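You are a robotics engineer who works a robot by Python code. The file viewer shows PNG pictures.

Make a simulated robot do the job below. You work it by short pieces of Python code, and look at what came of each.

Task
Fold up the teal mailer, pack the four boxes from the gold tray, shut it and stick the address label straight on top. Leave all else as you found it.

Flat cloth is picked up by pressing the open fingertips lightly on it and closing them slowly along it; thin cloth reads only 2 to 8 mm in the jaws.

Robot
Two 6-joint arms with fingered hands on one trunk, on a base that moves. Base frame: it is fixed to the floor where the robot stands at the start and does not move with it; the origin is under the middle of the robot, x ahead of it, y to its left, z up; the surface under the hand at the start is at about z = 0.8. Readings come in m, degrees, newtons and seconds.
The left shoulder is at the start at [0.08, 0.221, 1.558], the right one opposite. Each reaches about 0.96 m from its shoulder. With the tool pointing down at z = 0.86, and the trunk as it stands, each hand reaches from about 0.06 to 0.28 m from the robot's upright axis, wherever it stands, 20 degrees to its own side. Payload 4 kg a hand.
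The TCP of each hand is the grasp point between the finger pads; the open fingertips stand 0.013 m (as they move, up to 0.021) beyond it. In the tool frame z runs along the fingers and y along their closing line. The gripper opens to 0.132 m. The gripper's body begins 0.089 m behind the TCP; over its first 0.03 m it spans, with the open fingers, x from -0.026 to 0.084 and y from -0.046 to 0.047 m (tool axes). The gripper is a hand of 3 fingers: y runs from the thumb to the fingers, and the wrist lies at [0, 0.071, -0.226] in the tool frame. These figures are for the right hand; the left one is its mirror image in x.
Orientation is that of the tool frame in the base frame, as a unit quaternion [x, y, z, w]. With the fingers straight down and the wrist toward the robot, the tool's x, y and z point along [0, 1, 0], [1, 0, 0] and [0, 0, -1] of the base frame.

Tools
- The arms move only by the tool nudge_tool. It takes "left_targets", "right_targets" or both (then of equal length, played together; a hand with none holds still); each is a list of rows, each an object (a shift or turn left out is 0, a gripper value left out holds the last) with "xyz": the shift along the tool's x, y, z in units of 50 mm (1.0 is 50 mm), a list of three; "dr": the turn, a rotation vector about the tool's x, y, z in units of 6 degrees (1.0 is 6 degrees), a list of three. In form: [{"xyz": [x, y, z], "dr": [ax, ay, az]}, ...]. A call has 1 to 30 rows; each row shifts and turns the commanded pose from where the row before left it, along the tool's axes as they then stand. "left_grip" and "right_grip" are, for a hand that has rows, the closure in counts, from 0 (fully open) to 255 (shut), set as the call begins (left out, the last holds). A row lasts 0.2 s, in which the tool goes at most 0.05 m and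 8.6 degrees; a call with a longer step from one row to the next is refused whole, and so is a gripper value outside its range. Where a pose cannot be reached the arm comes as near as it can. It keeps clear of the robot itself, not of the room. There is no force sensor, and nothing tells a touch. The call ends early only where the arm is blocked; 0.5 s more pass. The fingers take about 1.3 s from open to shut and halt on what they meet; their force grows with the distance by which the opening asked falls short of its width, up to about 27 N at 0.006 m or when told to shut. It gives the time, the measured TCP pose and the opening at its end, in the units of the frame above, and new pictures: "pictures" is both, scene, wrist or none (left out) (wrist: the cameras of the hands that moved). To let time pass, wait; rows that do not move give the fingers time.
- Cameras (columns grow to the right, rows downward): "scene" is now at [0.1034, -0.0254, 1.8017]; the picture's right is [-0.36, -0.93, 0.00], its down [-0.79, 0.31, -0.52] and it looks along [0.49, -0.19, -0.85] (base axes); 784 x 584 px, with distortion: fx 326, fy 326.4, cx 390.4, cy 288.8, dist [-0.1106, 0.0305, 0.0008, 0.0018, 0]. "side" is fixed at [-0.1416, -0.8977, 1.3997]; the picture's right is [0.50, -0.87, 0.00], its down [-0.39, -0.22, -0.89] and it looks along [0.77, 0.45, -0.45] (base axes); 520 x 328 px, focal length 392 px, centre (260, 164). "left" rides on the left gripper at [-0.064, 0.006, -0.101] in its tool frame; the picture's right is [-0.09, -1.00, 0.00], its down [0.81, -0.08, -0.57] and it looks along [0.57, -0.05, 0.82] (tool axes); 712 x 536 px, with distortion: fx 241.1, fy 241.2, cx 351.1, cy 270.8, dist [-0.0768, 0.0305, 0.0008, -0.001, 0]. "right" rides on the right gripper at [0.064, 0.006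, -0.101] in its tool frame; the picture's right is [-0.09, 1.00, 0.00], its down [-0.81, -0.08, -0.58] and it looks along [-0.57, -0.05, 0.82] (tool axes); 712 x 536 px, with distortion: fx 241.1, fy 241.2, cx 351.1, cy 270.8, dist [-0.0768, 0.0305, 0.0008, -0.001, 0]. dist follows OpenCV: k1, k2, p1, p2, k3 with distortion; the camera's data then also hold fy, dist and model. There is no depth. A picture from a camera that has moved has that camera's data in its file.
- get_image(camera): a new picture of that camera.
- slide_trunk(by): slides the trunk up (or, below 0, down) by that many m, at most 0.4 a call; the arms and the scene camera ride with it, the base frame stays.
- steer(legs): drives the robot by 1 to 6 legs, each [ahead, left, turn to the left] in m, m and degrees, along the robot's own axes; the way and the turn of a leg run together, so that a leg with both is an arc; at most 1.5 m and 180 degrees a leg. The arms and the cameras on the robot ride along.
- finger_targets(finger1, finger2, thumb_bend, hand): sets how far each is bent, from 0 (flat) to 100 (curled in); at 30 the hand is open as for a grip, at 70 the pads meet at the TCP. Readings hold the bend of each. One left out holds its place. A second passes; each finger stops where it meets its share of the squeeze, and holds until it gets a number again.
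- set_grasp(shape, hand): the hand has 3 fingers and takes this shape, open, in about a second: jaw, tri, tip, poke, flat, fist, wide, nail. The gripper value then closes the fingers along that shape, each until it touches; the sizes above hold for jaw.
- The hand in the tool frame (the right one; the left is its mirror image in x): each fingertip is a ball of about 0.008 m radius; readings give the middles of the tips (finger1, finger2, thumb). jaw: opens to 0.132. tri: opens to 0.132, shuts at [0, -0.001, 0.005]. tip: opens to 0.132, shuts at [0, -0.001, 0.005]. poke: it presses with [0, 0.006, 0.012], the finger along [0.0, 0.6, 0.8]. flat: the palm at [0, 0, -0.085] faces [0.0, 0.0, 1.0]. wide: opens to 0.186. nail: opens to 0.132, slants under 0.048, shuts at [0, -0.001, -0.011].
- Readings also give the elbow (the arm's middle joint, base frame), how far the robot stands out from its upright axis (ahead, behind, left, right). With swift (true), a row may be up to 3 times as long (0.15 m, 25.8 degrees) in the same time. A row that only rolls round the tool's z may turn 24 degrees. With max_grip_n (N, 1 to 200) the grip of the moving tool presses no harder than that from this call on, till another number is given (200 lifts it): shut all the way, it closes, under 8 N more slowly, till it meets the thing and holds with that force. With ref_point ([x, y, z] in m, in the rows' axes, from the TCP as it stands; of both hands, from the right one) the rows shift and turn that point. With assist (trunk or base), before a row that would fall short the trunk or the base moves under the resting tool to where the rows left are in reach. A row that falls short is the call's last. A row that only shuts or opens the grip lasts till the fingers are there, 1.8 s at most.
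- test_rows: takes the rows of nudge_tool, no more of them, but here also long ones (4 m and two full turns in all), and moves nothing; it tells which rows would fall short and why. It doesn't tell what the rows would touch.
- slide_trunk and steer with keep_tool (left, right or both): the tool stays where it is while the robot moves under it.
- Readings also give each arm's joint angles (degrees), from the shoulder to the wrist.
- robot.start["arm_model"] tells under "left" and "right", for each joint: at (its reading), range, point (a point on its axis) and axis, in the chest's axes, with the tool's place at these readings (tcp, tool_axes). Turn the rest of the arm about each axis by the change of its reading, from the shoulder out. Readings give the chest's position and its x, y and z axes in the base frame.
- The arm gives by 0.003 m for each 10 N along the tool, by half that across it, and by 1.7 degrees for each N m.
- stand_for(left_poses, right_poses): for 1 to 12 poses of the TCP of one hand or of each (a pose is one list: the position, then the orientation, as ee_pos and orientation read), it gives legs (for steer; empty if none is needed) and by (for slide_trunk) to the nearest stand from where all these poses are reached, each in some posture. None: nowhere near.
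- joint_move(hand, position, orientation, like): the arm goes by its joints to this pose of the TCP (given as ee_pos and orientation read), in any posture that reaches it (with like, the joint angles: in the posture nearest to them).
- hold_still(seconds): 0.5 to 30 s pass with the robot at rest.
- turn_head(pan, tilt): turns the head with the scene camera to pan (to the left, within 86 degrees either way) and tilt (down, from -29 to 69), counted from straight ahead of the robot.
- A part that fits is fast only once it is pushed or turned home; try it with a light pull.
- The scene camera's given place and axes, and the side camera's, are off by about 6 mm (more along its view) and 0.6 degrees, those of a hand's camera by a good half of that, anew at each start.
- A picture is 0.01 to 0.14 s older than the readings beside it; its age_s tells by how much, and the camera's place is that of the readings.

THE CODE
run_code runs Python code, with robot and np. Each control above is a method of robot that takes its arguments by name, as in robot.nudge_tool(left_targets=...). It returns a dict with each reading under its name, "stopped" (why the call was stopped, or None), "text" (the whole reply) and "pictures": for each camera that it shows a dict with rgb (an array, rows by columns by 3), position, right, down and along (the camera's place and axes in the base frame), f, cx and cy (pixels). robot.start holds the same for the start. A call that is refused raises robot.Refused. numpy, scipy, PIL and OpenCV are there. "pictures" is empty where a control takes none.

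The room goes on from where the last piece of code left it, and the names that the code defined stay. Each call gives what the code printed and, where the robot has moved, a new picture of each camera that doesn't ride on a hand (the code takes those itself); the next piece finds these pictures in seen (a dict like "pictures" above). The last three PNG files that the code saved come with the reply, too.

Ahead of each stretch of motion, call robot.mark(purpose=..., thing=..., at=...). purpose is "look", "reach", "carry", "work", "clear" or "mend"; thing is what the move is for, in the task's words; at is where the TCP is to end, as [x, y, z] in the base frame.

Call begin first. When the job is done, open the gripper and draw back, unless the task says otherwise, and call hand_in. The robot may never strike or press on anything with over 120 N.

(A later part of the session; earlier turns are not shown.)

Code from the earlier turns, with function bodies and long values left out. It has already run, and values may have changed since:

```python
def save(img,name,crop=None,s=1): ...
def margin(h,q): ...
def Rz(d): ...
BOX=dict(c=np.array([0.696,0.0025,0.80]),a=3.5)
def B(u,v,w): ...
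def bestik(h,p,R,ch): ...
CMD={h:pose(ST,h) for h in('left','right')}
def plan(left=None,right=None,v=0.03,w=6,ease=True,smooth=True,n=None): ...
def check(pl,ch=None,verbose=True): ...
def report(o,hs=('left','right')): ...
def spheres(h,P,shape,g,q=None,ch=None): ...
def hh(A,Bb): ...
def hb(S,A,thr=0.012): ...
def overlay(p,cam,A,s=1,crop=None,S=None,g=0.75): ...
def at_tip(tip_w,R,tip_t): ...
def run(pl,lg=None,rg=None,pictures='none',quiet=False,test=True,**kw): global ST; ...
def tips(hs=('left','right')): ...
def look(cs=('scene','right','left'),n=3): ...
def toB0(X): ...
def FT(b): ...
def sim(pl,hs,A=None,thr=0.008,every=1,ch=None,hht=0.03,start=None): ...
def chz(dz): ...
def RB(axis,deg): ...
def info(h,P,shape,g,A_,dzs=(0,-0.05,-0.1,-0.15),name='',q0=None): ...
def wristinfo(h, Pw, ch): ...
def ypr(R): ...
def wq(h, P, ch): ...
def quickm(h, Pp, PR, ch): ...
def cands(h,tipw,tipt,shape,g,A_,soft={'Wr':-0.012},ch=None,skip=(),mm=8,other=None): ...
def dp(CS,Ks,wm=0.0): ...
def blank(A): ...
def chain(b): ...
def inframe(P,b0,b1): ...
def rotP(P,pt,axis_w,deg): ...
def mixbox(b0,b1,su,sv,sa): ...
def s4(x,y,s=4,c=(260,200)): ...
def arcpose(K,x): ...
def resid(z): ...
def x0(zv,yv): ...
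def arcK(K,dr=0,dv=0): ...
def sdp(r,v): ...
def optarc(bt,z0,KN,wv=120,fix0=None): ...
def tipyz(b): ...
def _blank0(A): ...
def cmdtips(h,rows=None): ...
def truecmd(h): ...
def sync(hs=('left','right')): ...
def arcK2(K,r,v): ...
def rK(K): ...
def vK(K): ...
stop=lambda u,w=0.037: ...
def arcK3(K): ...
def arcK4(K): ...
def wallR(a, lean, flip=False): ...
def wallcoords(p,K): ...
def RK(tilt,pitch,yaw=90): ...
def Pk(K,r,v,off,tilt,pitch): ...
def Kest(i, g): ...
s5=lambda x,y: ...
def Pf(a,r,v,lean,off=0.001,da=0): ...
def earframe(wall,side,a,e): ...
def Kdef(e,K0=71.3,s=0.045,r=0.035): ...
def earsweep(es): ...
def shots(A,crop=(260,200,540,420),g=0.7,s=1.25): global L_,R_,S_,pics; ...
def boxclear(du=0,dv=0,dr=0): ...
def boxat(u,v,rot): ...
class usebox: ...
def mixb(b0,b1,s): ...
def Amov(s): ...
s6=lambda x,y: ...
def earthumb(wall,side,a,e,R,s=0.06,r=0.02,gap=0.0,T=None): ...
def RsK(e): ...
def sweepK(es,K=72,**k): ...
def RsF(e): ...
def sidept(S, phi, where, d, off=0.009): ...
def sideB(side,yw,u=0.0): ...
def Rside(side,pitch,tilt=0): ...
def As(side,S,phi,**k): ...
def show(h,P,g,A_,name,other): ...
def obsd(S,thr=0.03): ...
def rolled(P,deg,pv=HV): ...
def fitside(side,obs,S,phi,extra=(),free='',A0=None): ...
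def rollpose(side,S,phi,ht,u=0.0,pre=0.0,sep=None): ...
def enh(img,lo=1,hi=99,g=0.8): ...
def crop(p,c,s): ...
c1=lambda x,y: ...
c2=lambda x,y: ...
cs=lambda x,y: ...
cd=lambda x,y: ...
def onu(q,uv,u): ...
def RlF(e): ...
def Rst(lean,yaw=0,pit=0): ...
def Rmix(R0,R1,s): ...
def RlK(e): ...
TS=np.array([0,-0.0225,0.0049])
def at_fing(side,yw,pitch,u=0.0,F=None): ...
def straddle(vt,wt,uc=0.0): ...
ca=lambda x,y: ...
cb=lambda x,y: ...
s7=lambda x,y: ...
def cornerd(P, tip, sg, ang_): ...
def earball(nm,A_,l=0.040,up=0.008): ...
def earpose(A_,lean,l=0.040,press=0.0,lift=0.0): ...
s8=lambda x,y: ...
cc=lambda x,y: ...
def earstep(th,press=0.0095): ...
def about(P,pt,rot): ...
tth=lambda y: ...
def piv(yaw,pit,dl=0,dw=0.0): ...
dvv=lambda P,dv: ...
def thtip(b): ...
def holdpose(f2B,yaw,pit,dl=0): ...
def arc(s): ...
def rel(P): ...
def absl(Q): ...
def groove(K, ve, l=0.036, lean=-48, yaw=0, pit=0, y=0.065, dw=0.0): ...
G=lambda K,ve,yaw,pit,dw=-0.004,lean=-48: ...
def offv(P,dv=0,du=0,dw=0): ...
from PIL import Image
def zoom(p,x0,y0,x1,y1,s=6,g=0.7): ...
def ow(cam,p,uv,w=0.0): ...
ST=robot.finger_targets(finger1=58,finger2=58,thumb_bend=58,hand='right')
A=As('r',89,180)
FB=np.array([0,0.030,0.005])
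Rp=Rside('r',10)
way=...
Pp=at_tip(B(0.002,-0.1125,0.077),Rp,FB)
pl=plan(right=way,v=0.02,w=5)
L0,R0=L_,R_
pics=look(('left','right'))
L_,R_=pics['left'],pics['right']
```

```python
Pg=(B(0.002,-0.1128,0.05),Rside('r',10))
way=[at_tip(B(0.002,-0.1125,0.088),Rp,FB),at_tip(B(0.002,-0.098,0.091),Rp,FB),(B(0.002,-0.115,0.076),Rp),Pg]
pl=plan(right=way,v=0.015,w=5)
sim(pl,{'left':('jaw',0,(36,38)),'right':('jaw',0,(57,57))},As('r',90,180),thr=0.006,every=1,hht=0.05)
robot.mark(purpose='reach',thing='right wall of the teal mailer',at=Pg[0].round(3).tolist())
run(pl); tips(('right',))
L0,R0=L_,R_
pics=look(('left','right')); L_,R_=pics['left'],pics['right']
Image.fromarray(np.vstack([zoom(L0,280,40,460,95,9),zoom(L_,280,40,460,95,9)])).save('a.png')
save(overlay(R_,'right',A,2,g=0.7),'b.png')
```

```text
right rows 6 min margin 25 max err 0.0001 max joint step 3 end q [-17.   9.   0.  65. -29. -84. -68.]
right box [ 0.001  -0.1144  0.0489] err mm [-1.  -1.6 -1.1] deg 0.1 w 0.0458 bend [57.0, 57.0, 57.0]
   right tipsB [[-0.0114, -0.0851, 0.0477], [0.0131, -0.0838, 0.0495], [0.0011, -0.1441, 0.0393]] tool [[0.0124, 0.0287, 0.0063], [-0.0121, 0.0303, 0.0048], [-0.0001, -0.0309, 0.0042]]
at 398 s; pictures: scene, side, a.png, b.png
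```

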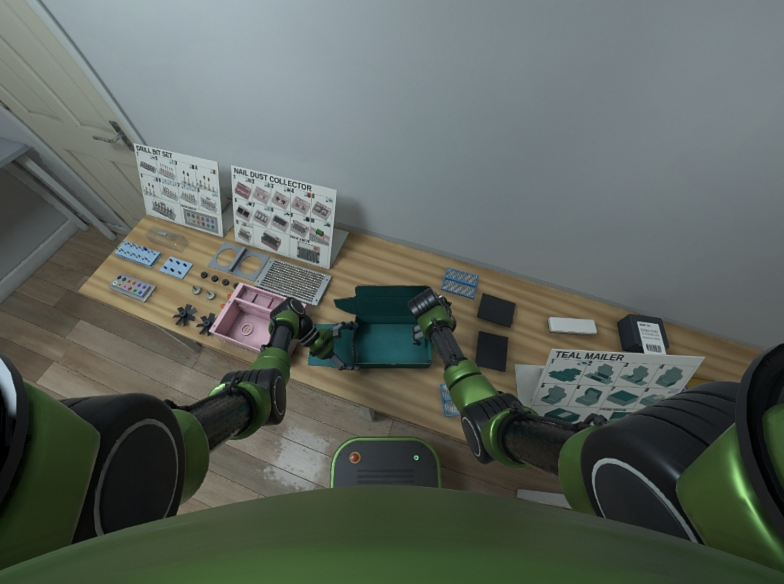

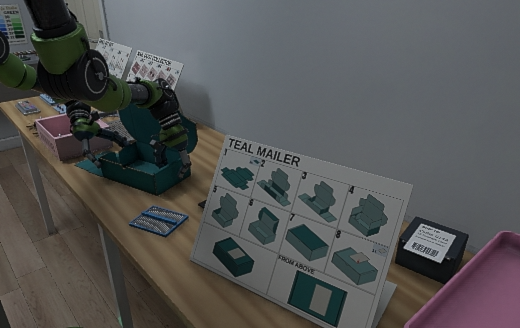

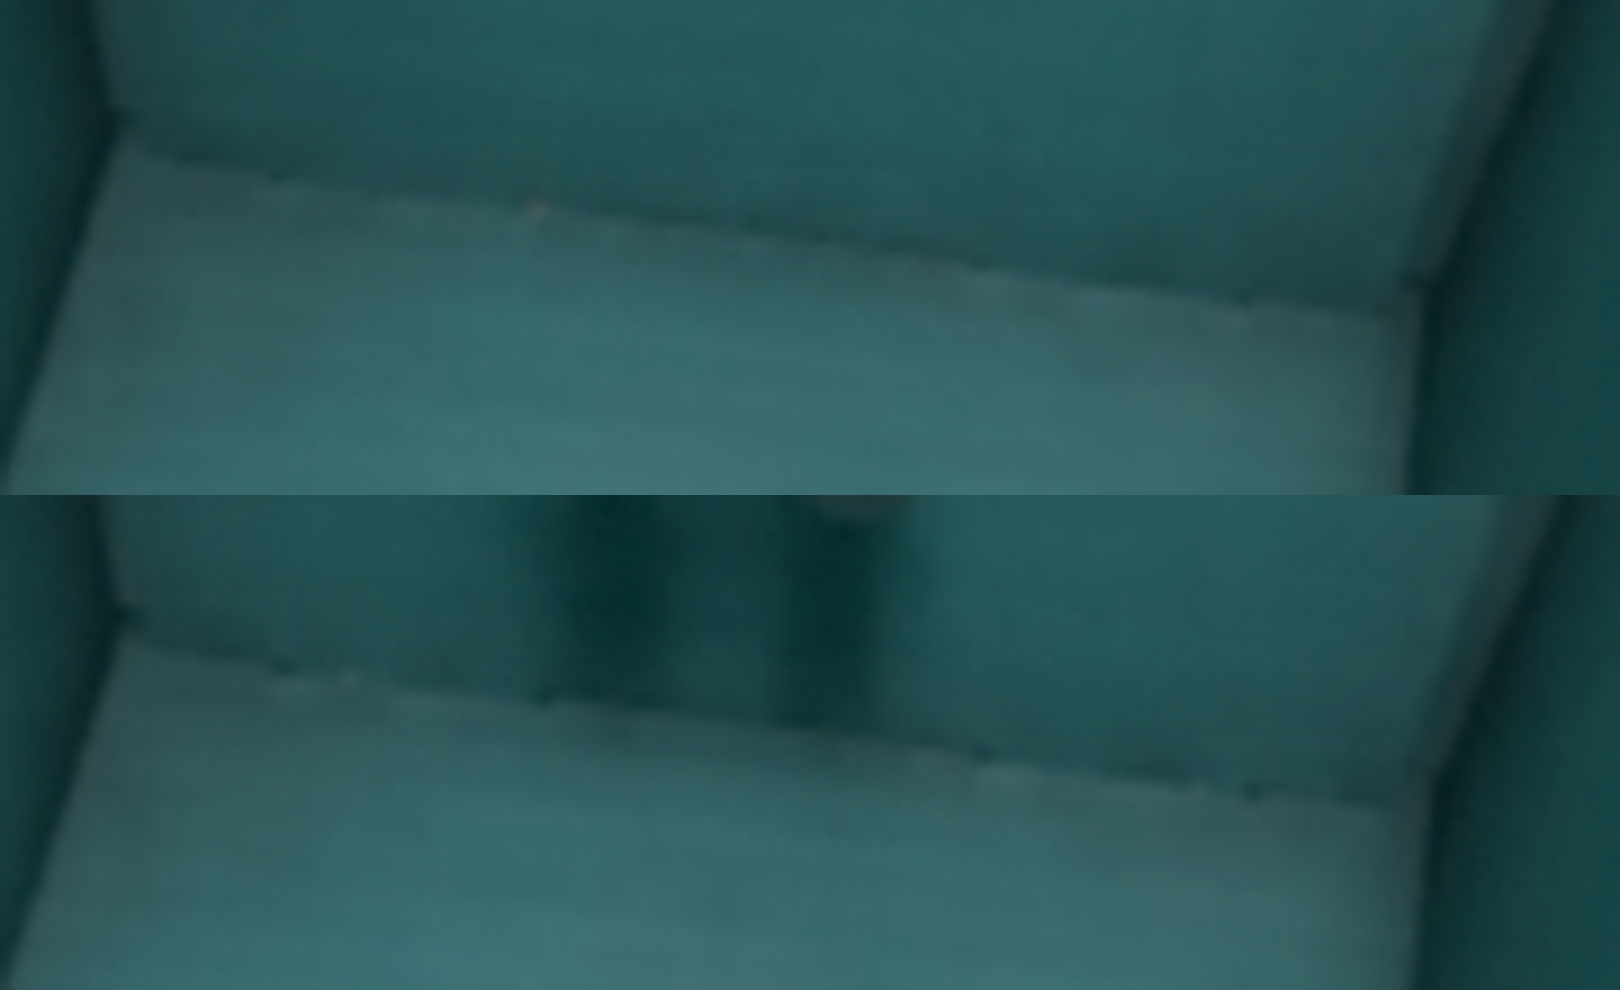

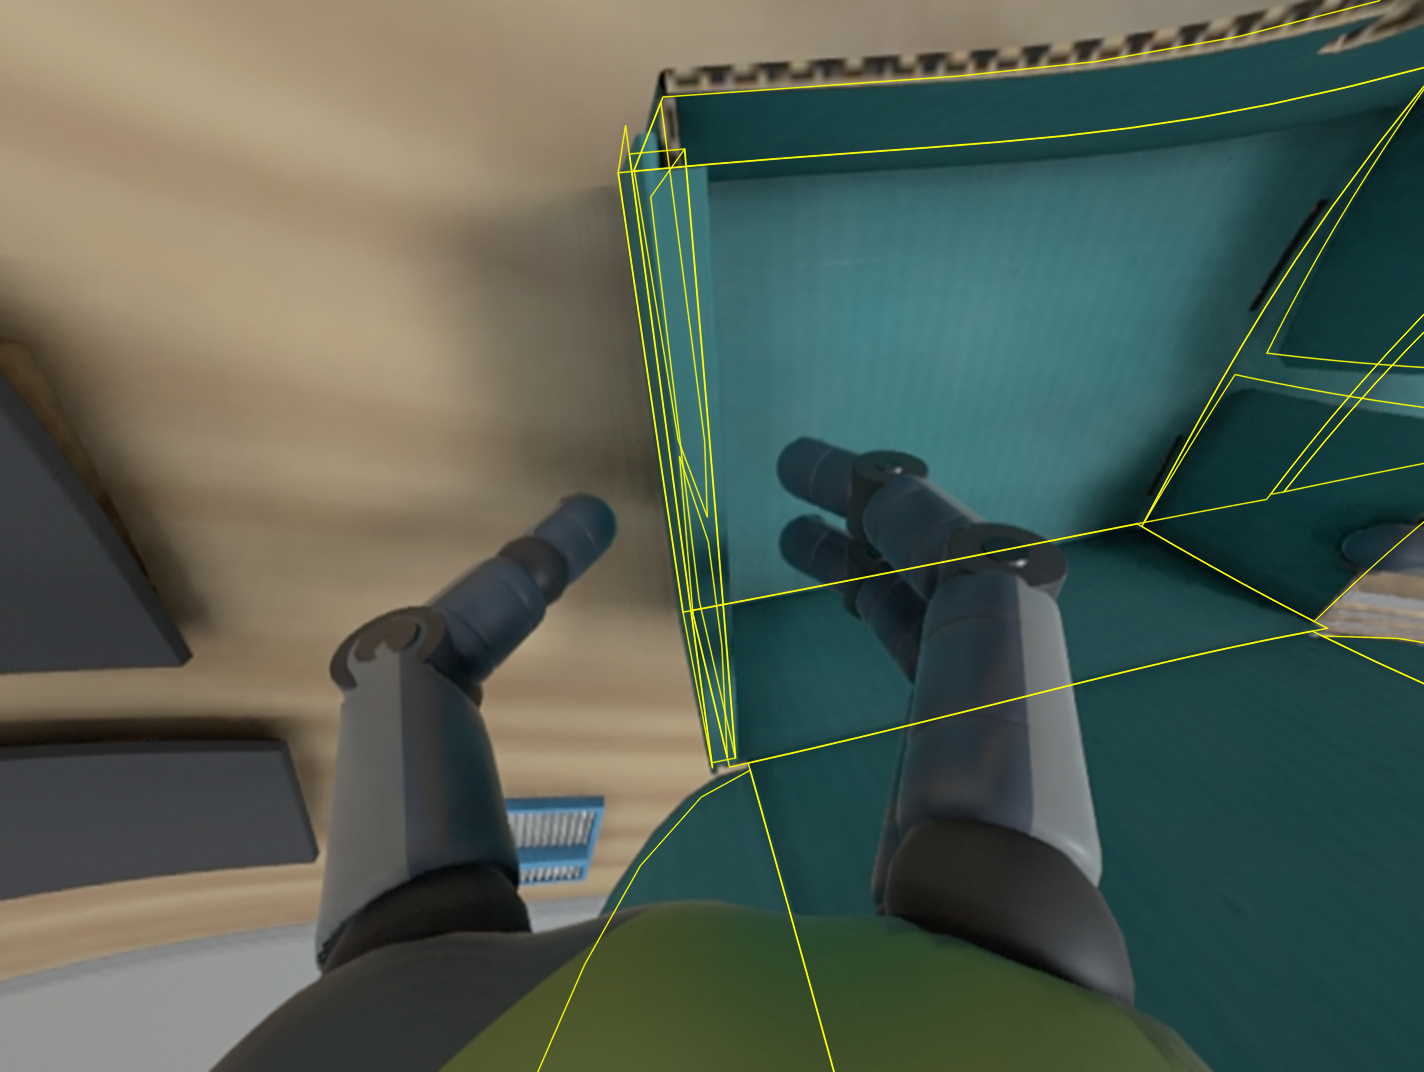

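```python
BOX['c']=B(0.0025,0.001,0); A=dict(As('r',90,180),F=86,K=89,eFr=90,eKr=90,eKl=80)
B1={'c':BOX['c'].copy(),'a':BOX['a']}
NB={'c':B(0,-0.11,0),'a':BOX['a']}
RG=rel(CMD['right'])
def thl(v,w,pitch,u=0.0): return at_tip(B(u,v,w),Rside('l',pitch),TS)
def thI(S,phi,pitch,d=0.04,side='l'): return at_tip(sideB(side,sidept(S,phi,'I',d)),Rside(side,pitch),TS)
with usebox(NB):
    print(toB0(BOX['c']))
    PR=absl(RG); SR=info('right',PR,'jaw',(67,67),A,(0,-0.05),'Rhold')
    info('right',rolled(PR,12,-0.1205),'jaw',(67,67),dict(A,roll=10,rv=-0.1205),(0,-0.05),'Rroll')
    L=[('pre',thl(0.29,0.013,48),dict(A,roll=8,rv=-0.12)),('under',thl(0.235,0.015,50),dict(A,roll=8,rv=-0.12))]
    for S,phi,p in[(22,6,55),(45,17,60),(70,32,68),(80,42,72)]: L.append(('I%d'%S,thI(S,phi,p),As('l',S,phi)))
    for S,phi,ht in[(87,20,0.06),(86,35,0.05),(86,62,0.052),(88,90,0.046),(88,128,0.03)]: P,d,p=rollpose('l',S,phi,ht); L.append(('roll%d p%.0f d%.3f'%(phi,p,d),P,As('l',S,phi)))
    for p,w in[(10,0.029),(-7,0.018)]: L.append(('low%d'%p,thl(0.1315,w,p),As('l',88,150)))
    for n,P,a in L:
        S_l=info('left',P,'jaw',(47,64),a,(0,-0.05),n); print('     hh',hh(S_l,SR),bestik('left',*P,chz(0))[1])
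```

```text
[-0.05850908 -0.12269502  0.        ]
Rhold [37, 29] [-1, 3, 0, 81, -30, -85, -86] {eFr: (5, f12), eKr: (5, f22), Sr: (1, th2), Ir: (2, f12)}
Rroll [41, 32] [7, 4, 0, 81, -18, -82, -96] {eFr: (3, f12), eKr: (3, f22), Sr: (3, th2), Ir: (0, f22)}
pre [49, 38] [7, 5, 0, 70, 8, -76, -99] {Il: (5, f22), pink: (16, palm)}
     hh (0.3063, 'f12', 'f10') [   7.37407456    9.84781637    0.           54.75257666    8.69593958
  -65.92459243 -100.59927467]
under [50, 39] [0, 5, 0, 70, 10, -75, -93] {}
     hh (0.2531, 'f12', 'f10') [  0.48809102   9.52223786   0.          54.81117974  11.0651515
 -64.86323821 -94.82560658]
I22 [45, 36] [3, 4, 0, 73, 15, -79, -95] {Il: (-2, th2)}
     hh (0.2516, 'f12', 'f10') [  2.64762343   8.04427983   0.          59.49224807  16.08372177
 -69.01307266 -98.2102571 ]
I45 [39, 30] [1, 3, 0, 81, 20, -84, -92] {Il: (-1, th2)}
     hh (0.2188, 'f12', 'wrist') [  0.68103356   5.16992192   0.          69.49174189  20.66525833
 -75.79420339 -95.57453402]
I70 [39, 31] [-4, 3, 0, 82, 28, -83, -89] {Il: (1, th2)}
     hh (0.1612, 'f12', 'wrist') [ -3.82874789   5.02400252   0.          70.56572534  28.9468906
 -75.4136907  -93.12934669]
I80 [42, 34] [-6, 3, 0, 79, 32, -80, -88] {Il: (2, th2)}
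     hh (0.1393, 'f12', 'wrist') [ -6.23667465   6.10552957   0.          67.06929542  33.54287434
 -72.3774633  -93.5231403 ]
roll20 p77 d0.044 [37, 43] [-2, 8, 0, 60, 40, -71, -102] {eFl: (5, th2), eKl: (3, th2), Sl: (5, th2), Il: (3, f22)}
     hh (0.1793, 'f12', 'f10') [  -1.51159824   15.08192123    0.           39.60659306   43.60318167
  -61.65748534 -111.90551149]
roll35 p73 d0.033 [40, 44] [-3, 7, 0, 61, 35, -71, -99] {eFl: (5, th2), eKl: (1, th2), Sl: (4, th2), Il: (3, f12)}
     hh (0.1733, 'f12', 'f10') [  -3.24846767   13.99726762    0.           42.54989493   38.2621963
  -60.56635044 -106.83372999]
roll62 p55 d0.035 [48, 38] [-11, 5, 0, 74, 15, -76, -82] {eFl: (4, th2), eKl: (0, th2), Sl: (3, th2), Il: (2, f12)}
     hh (0.1547, 'f12', 'f10') [-11.22727211   8.60817886   0.          60.45844642  16.40522399
 -66.86505574 -84.53822912]
roll90 p40 d0.035 [42, 32] [-19, 7, 0, 76, 0, -82, -70] {eFl: (2, th2), eKl: (-2, th2), Sl: (3, th2), Il: (2, f12)}
     hh (0.1402, 'f12', 'f10') [-19.36267246   9.61626157   0.          63.32613935   0.46158236
 -72.8883366  -70.35854018]
roll128 p23 d0.048 [35, 25] [-29, 12, 0, 68, -15, -89, -60] {eFl: (0, th2), eKl: (-2, th2), Sl: (2, th2), Il: (1, f12)}
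     hh (0.1007, 'wrist', 'wrist') [-28.6528143   15.9539917    0.          53.96028111 -15.43611976
 -79.07635641 -56.78385117]
low10 [30, 20] [-34, 18, 0, 59, -24, -95, -54] {eFl: (0, th2), eKl: (-3, th2), Sl: (2, th2)}
     hh (0.0471, 'wrist', 'wrist') [-34.33024149  23.05929701   0.          42.11842199 -24.34287001
 -84.03279375 -48.63688021]
low-7 [None, 21] [-41, 35, 0, 24, -34, -94, -41] {base: (2, f12), eFl: (-1, th2), eKl: (-3, th2), Sl: (2, th2), Il: (4, f22), TABLE: (4, f12)}
     hh (-0.0102, 'wrist', 'wrist') None
at 398 s; pictures: none, as the robot has not moved
```

```python
robot.mark(purpose='reach',thing='right wall of the teal mailer',at=CMD['right'][0].round(3).tolist())
run({'right':[CMD['right']]},rg=255); tips(('right',))
NB={'c':B(0,-0.105,0),'a':BOX['a']}
L0_=CMD['left']
Wl=[(L0_[0]+Rz(BOX['a'])@np.array([-0.002,0.008,0.014]),L0_[1]),(L0_[0]+Rz(BOX['a'])@np.array([-0.002,0.018,0.04]),L0_[1])]
with usebox(NB):
    PL=thl(0.278,0.075,48); PR=absl(RG)
pl0=plan(left=Wl,n=4)
pl1=plan(left=[Wl[1],PL],v=0.02,w=7)
def sim2(pl,hs,Af,Bf,thr=0.01,hht=0.04):
    Q=check(pl); N=len(next(iter(pl.values())))
    for i in range(N):
        s_=(i+1)/N
        with usebox(Bf(i)):
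            S={h:spheres(h,pl[h][i] if h in pl else CMD[h],'jaw',hs[h],Q[h][i] if h in pl else ST[h+'_joint angles']) for h in('left','right')}
            t=''; d=hh(S['left'],S['right'])
            if d[0]<hht: t+=' HH%s'%(d,)
            for h in pl:
                b=hb(S[h],Af(i),thr); b.pop('table',None); b.update(obsd(S[h]))
                if h=='right': [b.pop(k,None) for k in('eFr','eKr','Sr','Ir','Pr')]
                if b: t+=' %s%s'%(h[0].upper(),b)
            if t: print(i,t.replace("'",""))
c0=dict(CMD); CMD['left']=Wl[1]
pl1=plan(left=[PL],right=[PR],v=0.02,w=7); CMD.update(c0)
pl={'left':pl0['left']+pl1['left'],'right':[CMD['right']]*4+pl1['right']}
Bf=lambda i:{'c':B1['c']+pl['right'][i][0]-c0['right'][0],'a':B1['a']}
sim2(pl,{'left':(36,38),'right':(67,67)},lambda i:A,Bf)
```

```text
right box [-0.0013 -0.1152  0.0485] err mm [-0.8 -1.4 -1.5] deg 0.1 w 0.0093 bend [70.0, 70.0, 66.0]
   right tipsB [[-0.0132, -0.1068, 0.0449], [0.0103, -0.1062, 0.0465], [-0.0007, -0.1271, 0.0442]] tool [[0.0119, 0.0077, 0.005], [-0.0116, 0.0086, 0.0035], [-0.0006, -0.0124, 0.0021]]
left rows 19 min margin 3 max err 0.0001 max joint step 6 end q [  6.   5.   0.  73.   8. -79. -98.]
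right rows 19 min margin 31 max err 0.0001 max joint step 1 end q [ -2.   6.   0.  69. -31. -78. -81.]
0  L{F: (3, th2), eFl: (4, th2), eKl: (0, f22)}
1  L{F: (3, th2), eFl: (3, th2), eKl: (6, f22)}
2  L{F: (7, th2), eFl: (8, th2)}
at 400 s; pictures: scene, side
```

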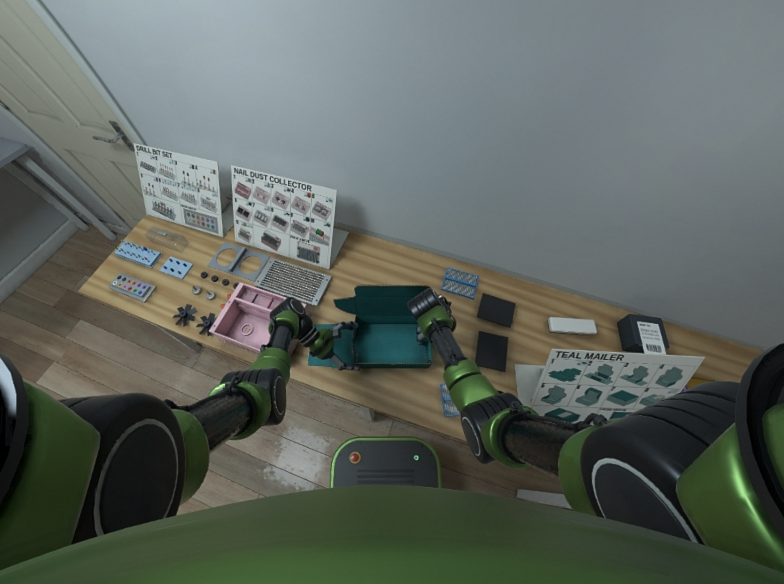

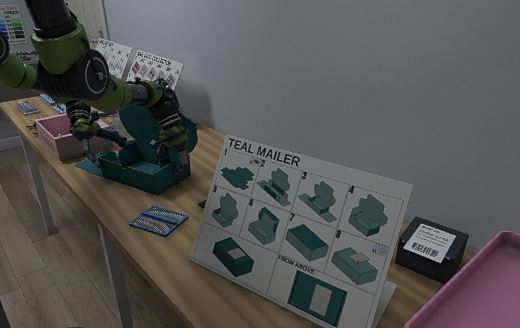

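```python
Wl=[(L0_[0]+Rz(BOX['a'])@np.array([-0.002,0.006,0.010]),L0_[1]),(L0_[0]+Rz(BOX['a'])@np.array([-0.003,0.014,0.024]),L0_[1])]
pl0=plan(left=Wl,n=3)
c0=dict(CMD); CMD['left']=Wl[1]
pl1=plan(left=[PL],right=[PR],v=0.02,w=7); CMD.update(c0)
pl={'left':pl0['left']+pl1['left'],'right':[CMD['right']]*3+pl1['right']}
sim2(pl,{'left':(36,38),'right':(67,67)},lambda i:A,Bf)
Q=check(pl,verbose=False); m=min(margin('left',q) for q in Q['left'])
if m>4:
    robot.mark(purpose='carry',thing='teal mailer, clear of the pink housing',at=PR[0].round(3).tolist())
    run(pl); BOX.update(NB); tips()
    shots(A,(270,170,570,440))
```

```text
left rows 18 min margin 7 max err 0.0001 max joint step 6 end q [  6.   5.   0.  73.   8. -79. -98.]
right rows 18 min margin 31 max err 0.0001 max joint step 1 end q [ -2.   6.   0.  69. -31. -78. -81.]
0  L{F: (4, th2), eFl: (4, th2), eKl: (0, f22)}
1  L{F: (4, th2), eFl: (4, th2), eKl: (4, f22)}
2  L{F: (5, th2), eFl: (5, th2), eKl: (9, f22)}
3  L{F: (10, th2), eFl: (10, th2)}
left box [-0.0003  0.1628  0.0932] err mm [-0.3  1.2 -1.8] deg 0.3 w 0.119 bend [32.0, 40.0, 38.0]
right box [-0.0012 -0.2213  0.0494] err mm [-0.7 -2.5 -0.6] deg 0.1 w 0.0093 bend [70.0, 70.0, 66.0]
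   left tipsB [[-0.0125, 0.218, 0.1446], [0.0114, 0.2252, 0.1325], [0.0003, 0.3068, 0.0442]] tool [[-0.0126, 0.0715, 0.0026], [0.0114, 0.0578, 0.0053], [0.0009, -0.0625, 0.0037]]
   right tipsB [[-0.0131, -0.1079, 0.0458], [0.0104, -0.1073, 0.0474], [-0.0006, -0.1282, 0.0451]] tool [[0.0119, 0.0077, 0.005], [-0.0116, 0.0086, 0.0035], [-0.0006, -0.0124, 0.0021]]
at 405 s; pictures: scene, side, a.png, b.png, c.png
```

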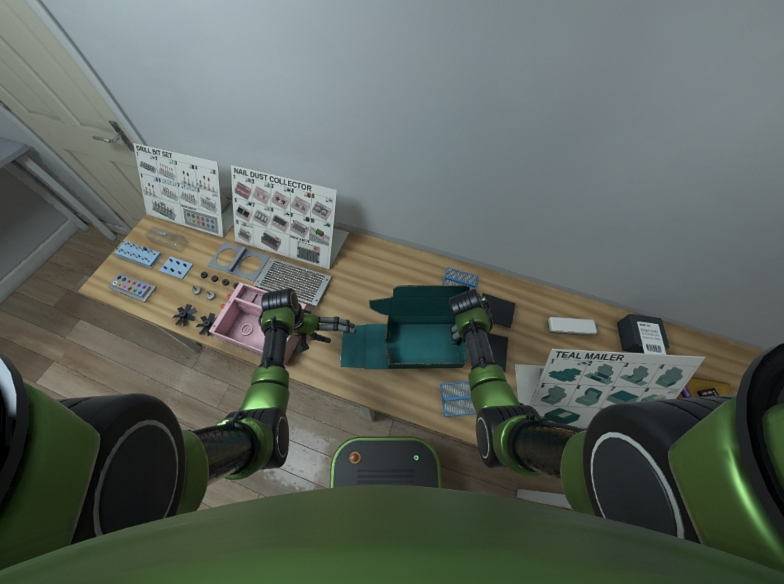

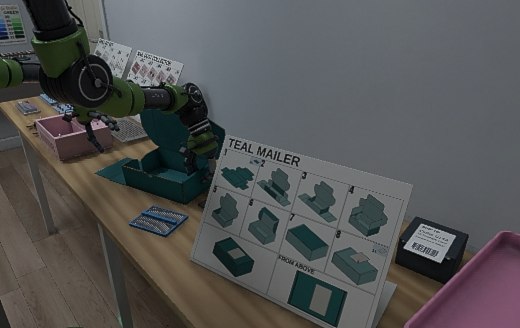

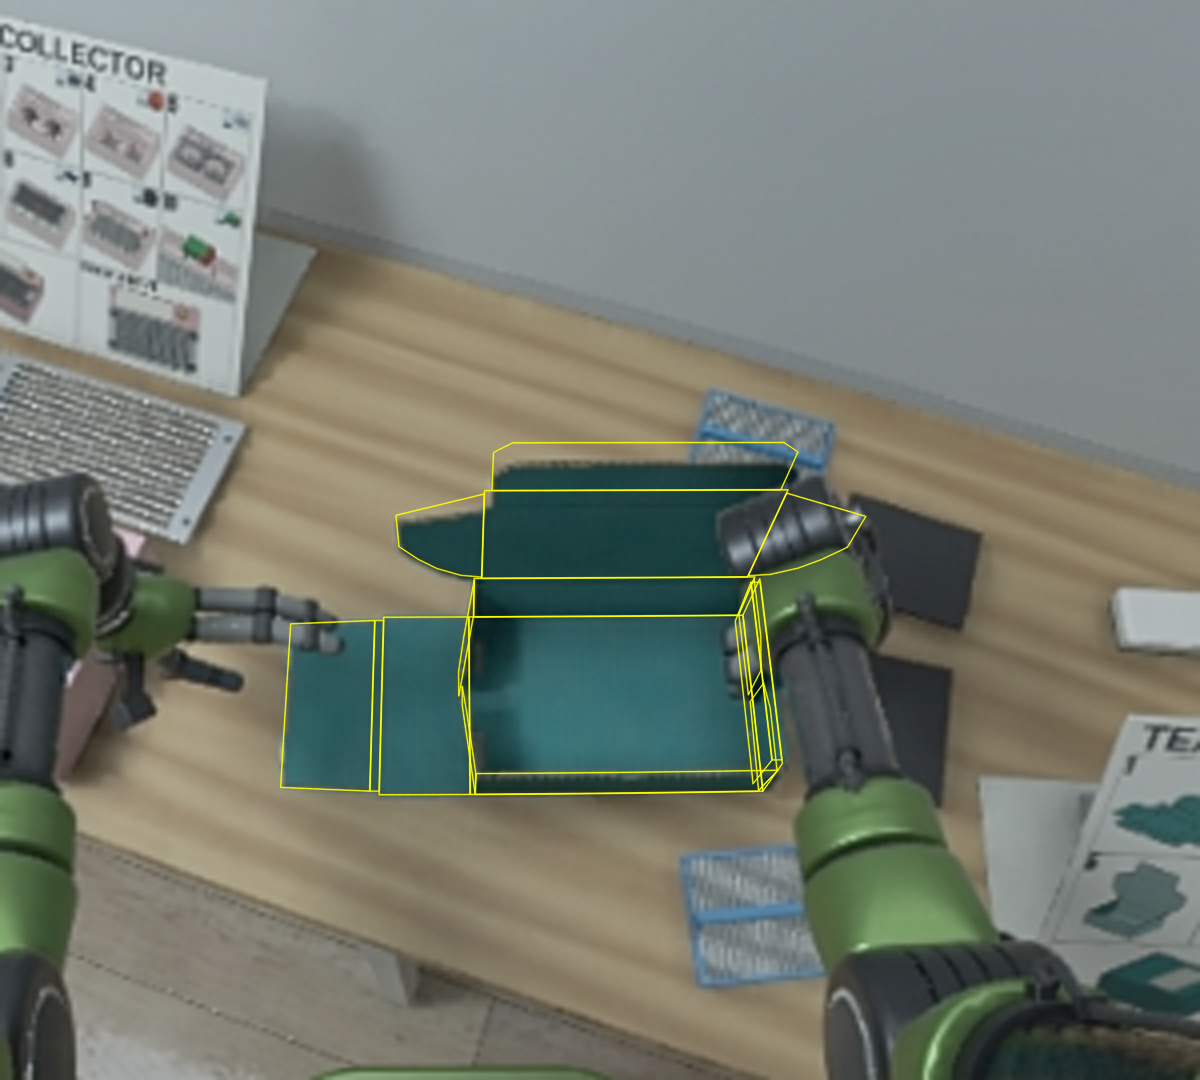

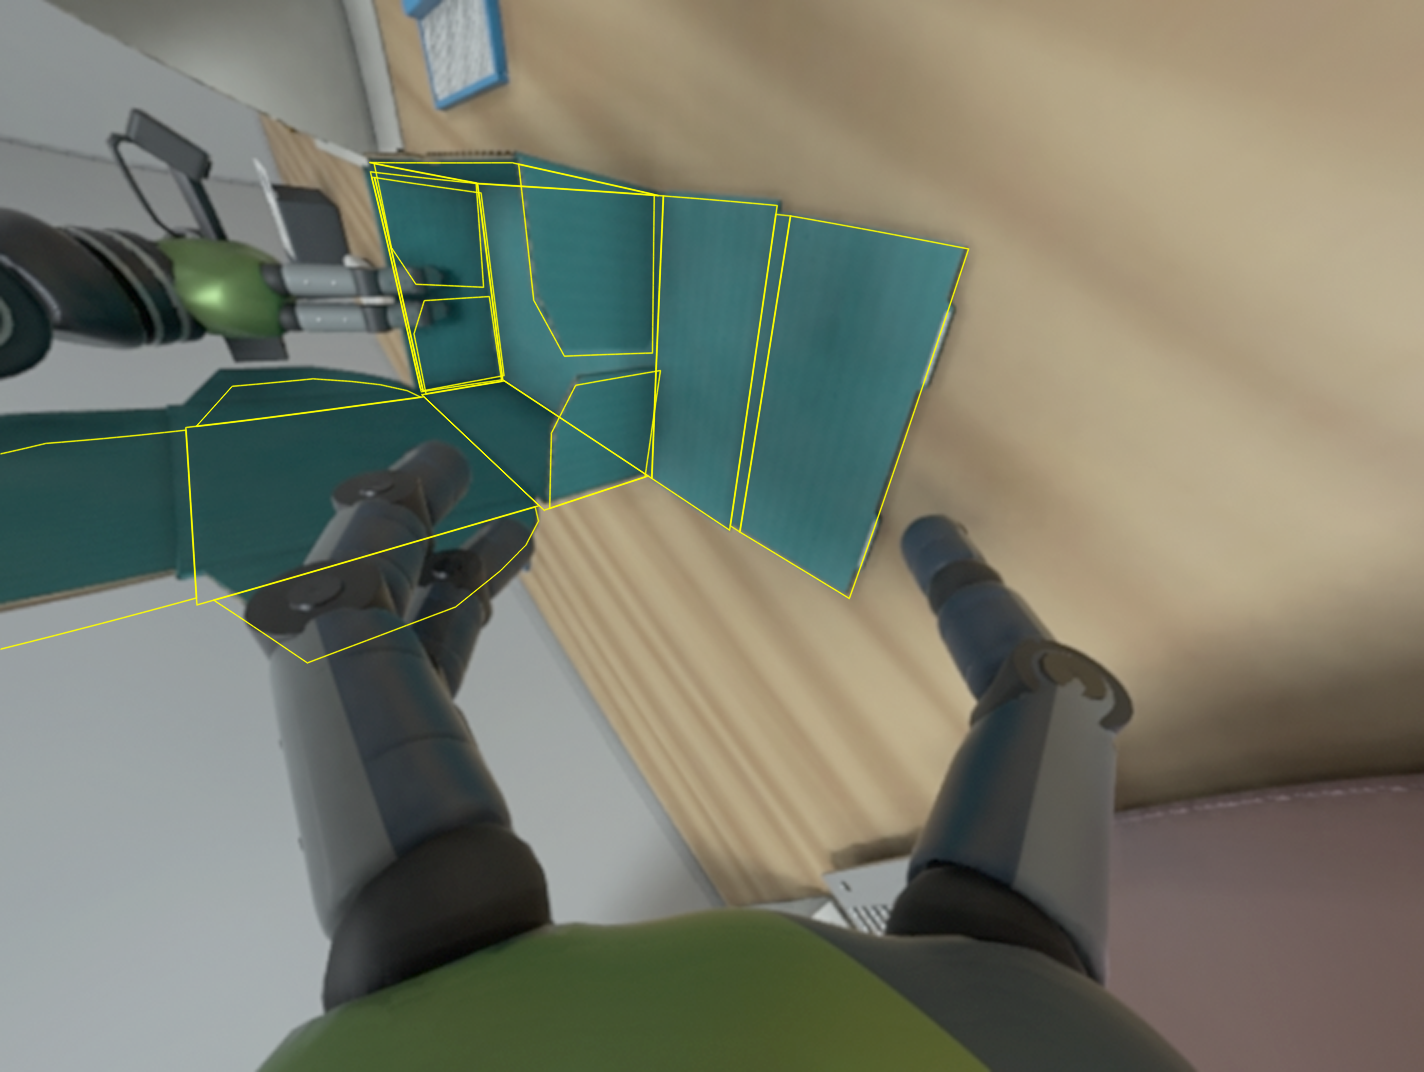

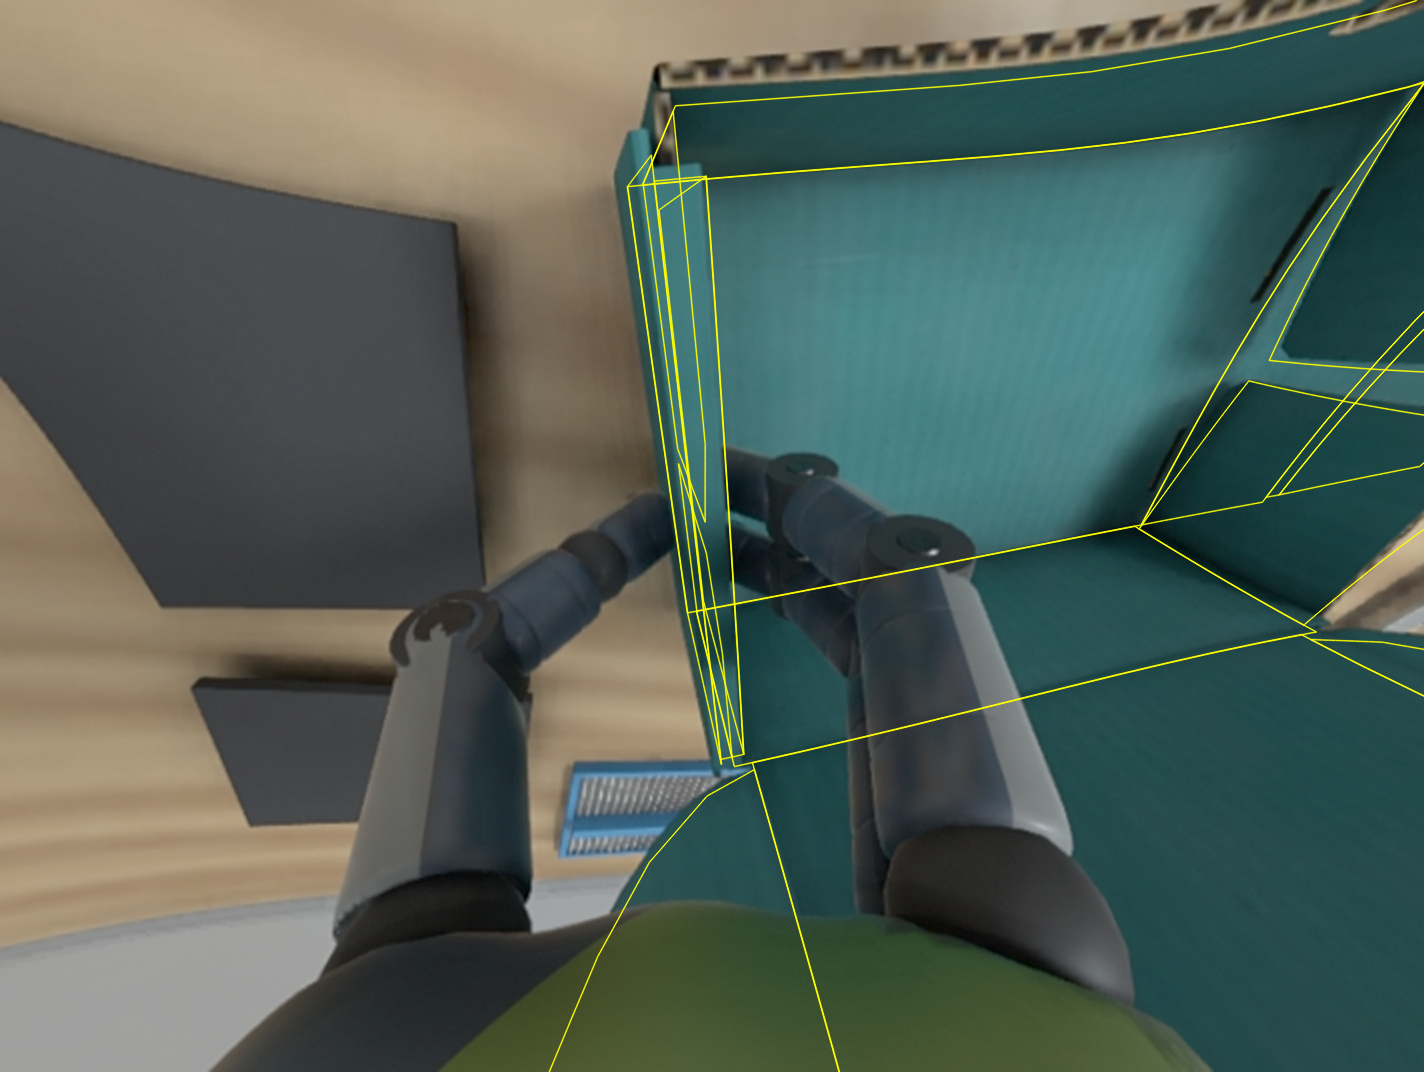

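```python
BOX['c']=B(-0.0015,-0.0005,0); A.update(F=84,K=90,L=6)
RH=CMD['right']
robot.mark(purpose='reach',thing='left side flap of the teal mailer',at=thl(0.283,0.014,48)[0].round(3).tolist())
ST=robot.finger_targets(finger1=47,finger2=47,thumb_bend=64,hand='left'); report(ST,('left',))
Rr=offv(rolled(RH,12,-0.120),dw=-0.002)
pl=plan(left=[thl(0.288,0.05,48),thl(0.286,0.03,48)],right=[offv(rolled(RH,6,-0.120),dw=-0.002),Rr],n=6)
sim(pl,{'left':('jaw',0,(47,64)),'right':('jaw',0,(70,66))},lambda s:dict(A,roll=8*s,rv=-0.12),thr=0.004,every=2)
run(pl); tips()
shots(dict(A,roll=8,rv=-0.12),(270,170,570,440))
```

```text
left box [0.001  0.2682 0.0932] err mm [-0.5  1.1 -1.8] deg 0.5 w 0.0514 bend [47.0, 47.0, 64.0]
left rows 6 min margin 37 max err 0.0002 max joint step 3 end q [   7.    8.    0.   61.    8.  -70. -100.]
right rows 6 min margin 38 max err 0.0002 max joint step 2 end q [  7.   6.   0.  68. -19. -73. -92.]
1  R{T: (-4, wrist), eFr: (0, f12), eKr: (0, f22), Sr: (3, th2), Ir: (-4, f22)}
3  R{T: (-4, wrist), eFr: (-2, f12), eKr: (-2, f22), Sr: (2, f22), Ir: (-6, f22)}
5  L{pink: (18, palm)} R{T: (-3, wrist), eFr: (-3, f12), eKr: (-3, f22), Sr: (1, f12), Pr: (3, f21), Ir: (-7, f12)}
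left box [0.0007 0.275  0.0493] err mm [ 0.7  0.4 -0.7] deg 0.5 w 0.0508 bend [47.0, 47.0, 64.0]
right box [ 1.000e-04 -1.255e-01  4.630e-02] err mm [-0.9 -1.3 -2. ] deg 0.1 w 0.009 bend [70.0, 70.0, 66.0]
   left tipsB [[-0.0107, 0.2401, 0.0795], [0.0127, 0.24, 0.0798], [0.0008, 0.285, 0.0327]] tool [[-0.0118, 0.0457, 0.0057], [0.0116, 0.0462, 0.0056], [0.0002, -0.019, 0.0036]]
   right tipsB [[-0.0118, -0.1165, 0.0445], [0.0117, -0.1163, 0.0462], [0.0007, -0.1363, 0.0397]] tool [[0.0119, 0.0077, 0.005], [-0.0116, 0.0086, 0.0035], [-0.0006, -0.0124, 0.0021]]
at 408 s; pictures: scene, side, a.png, b.png, c.png
```

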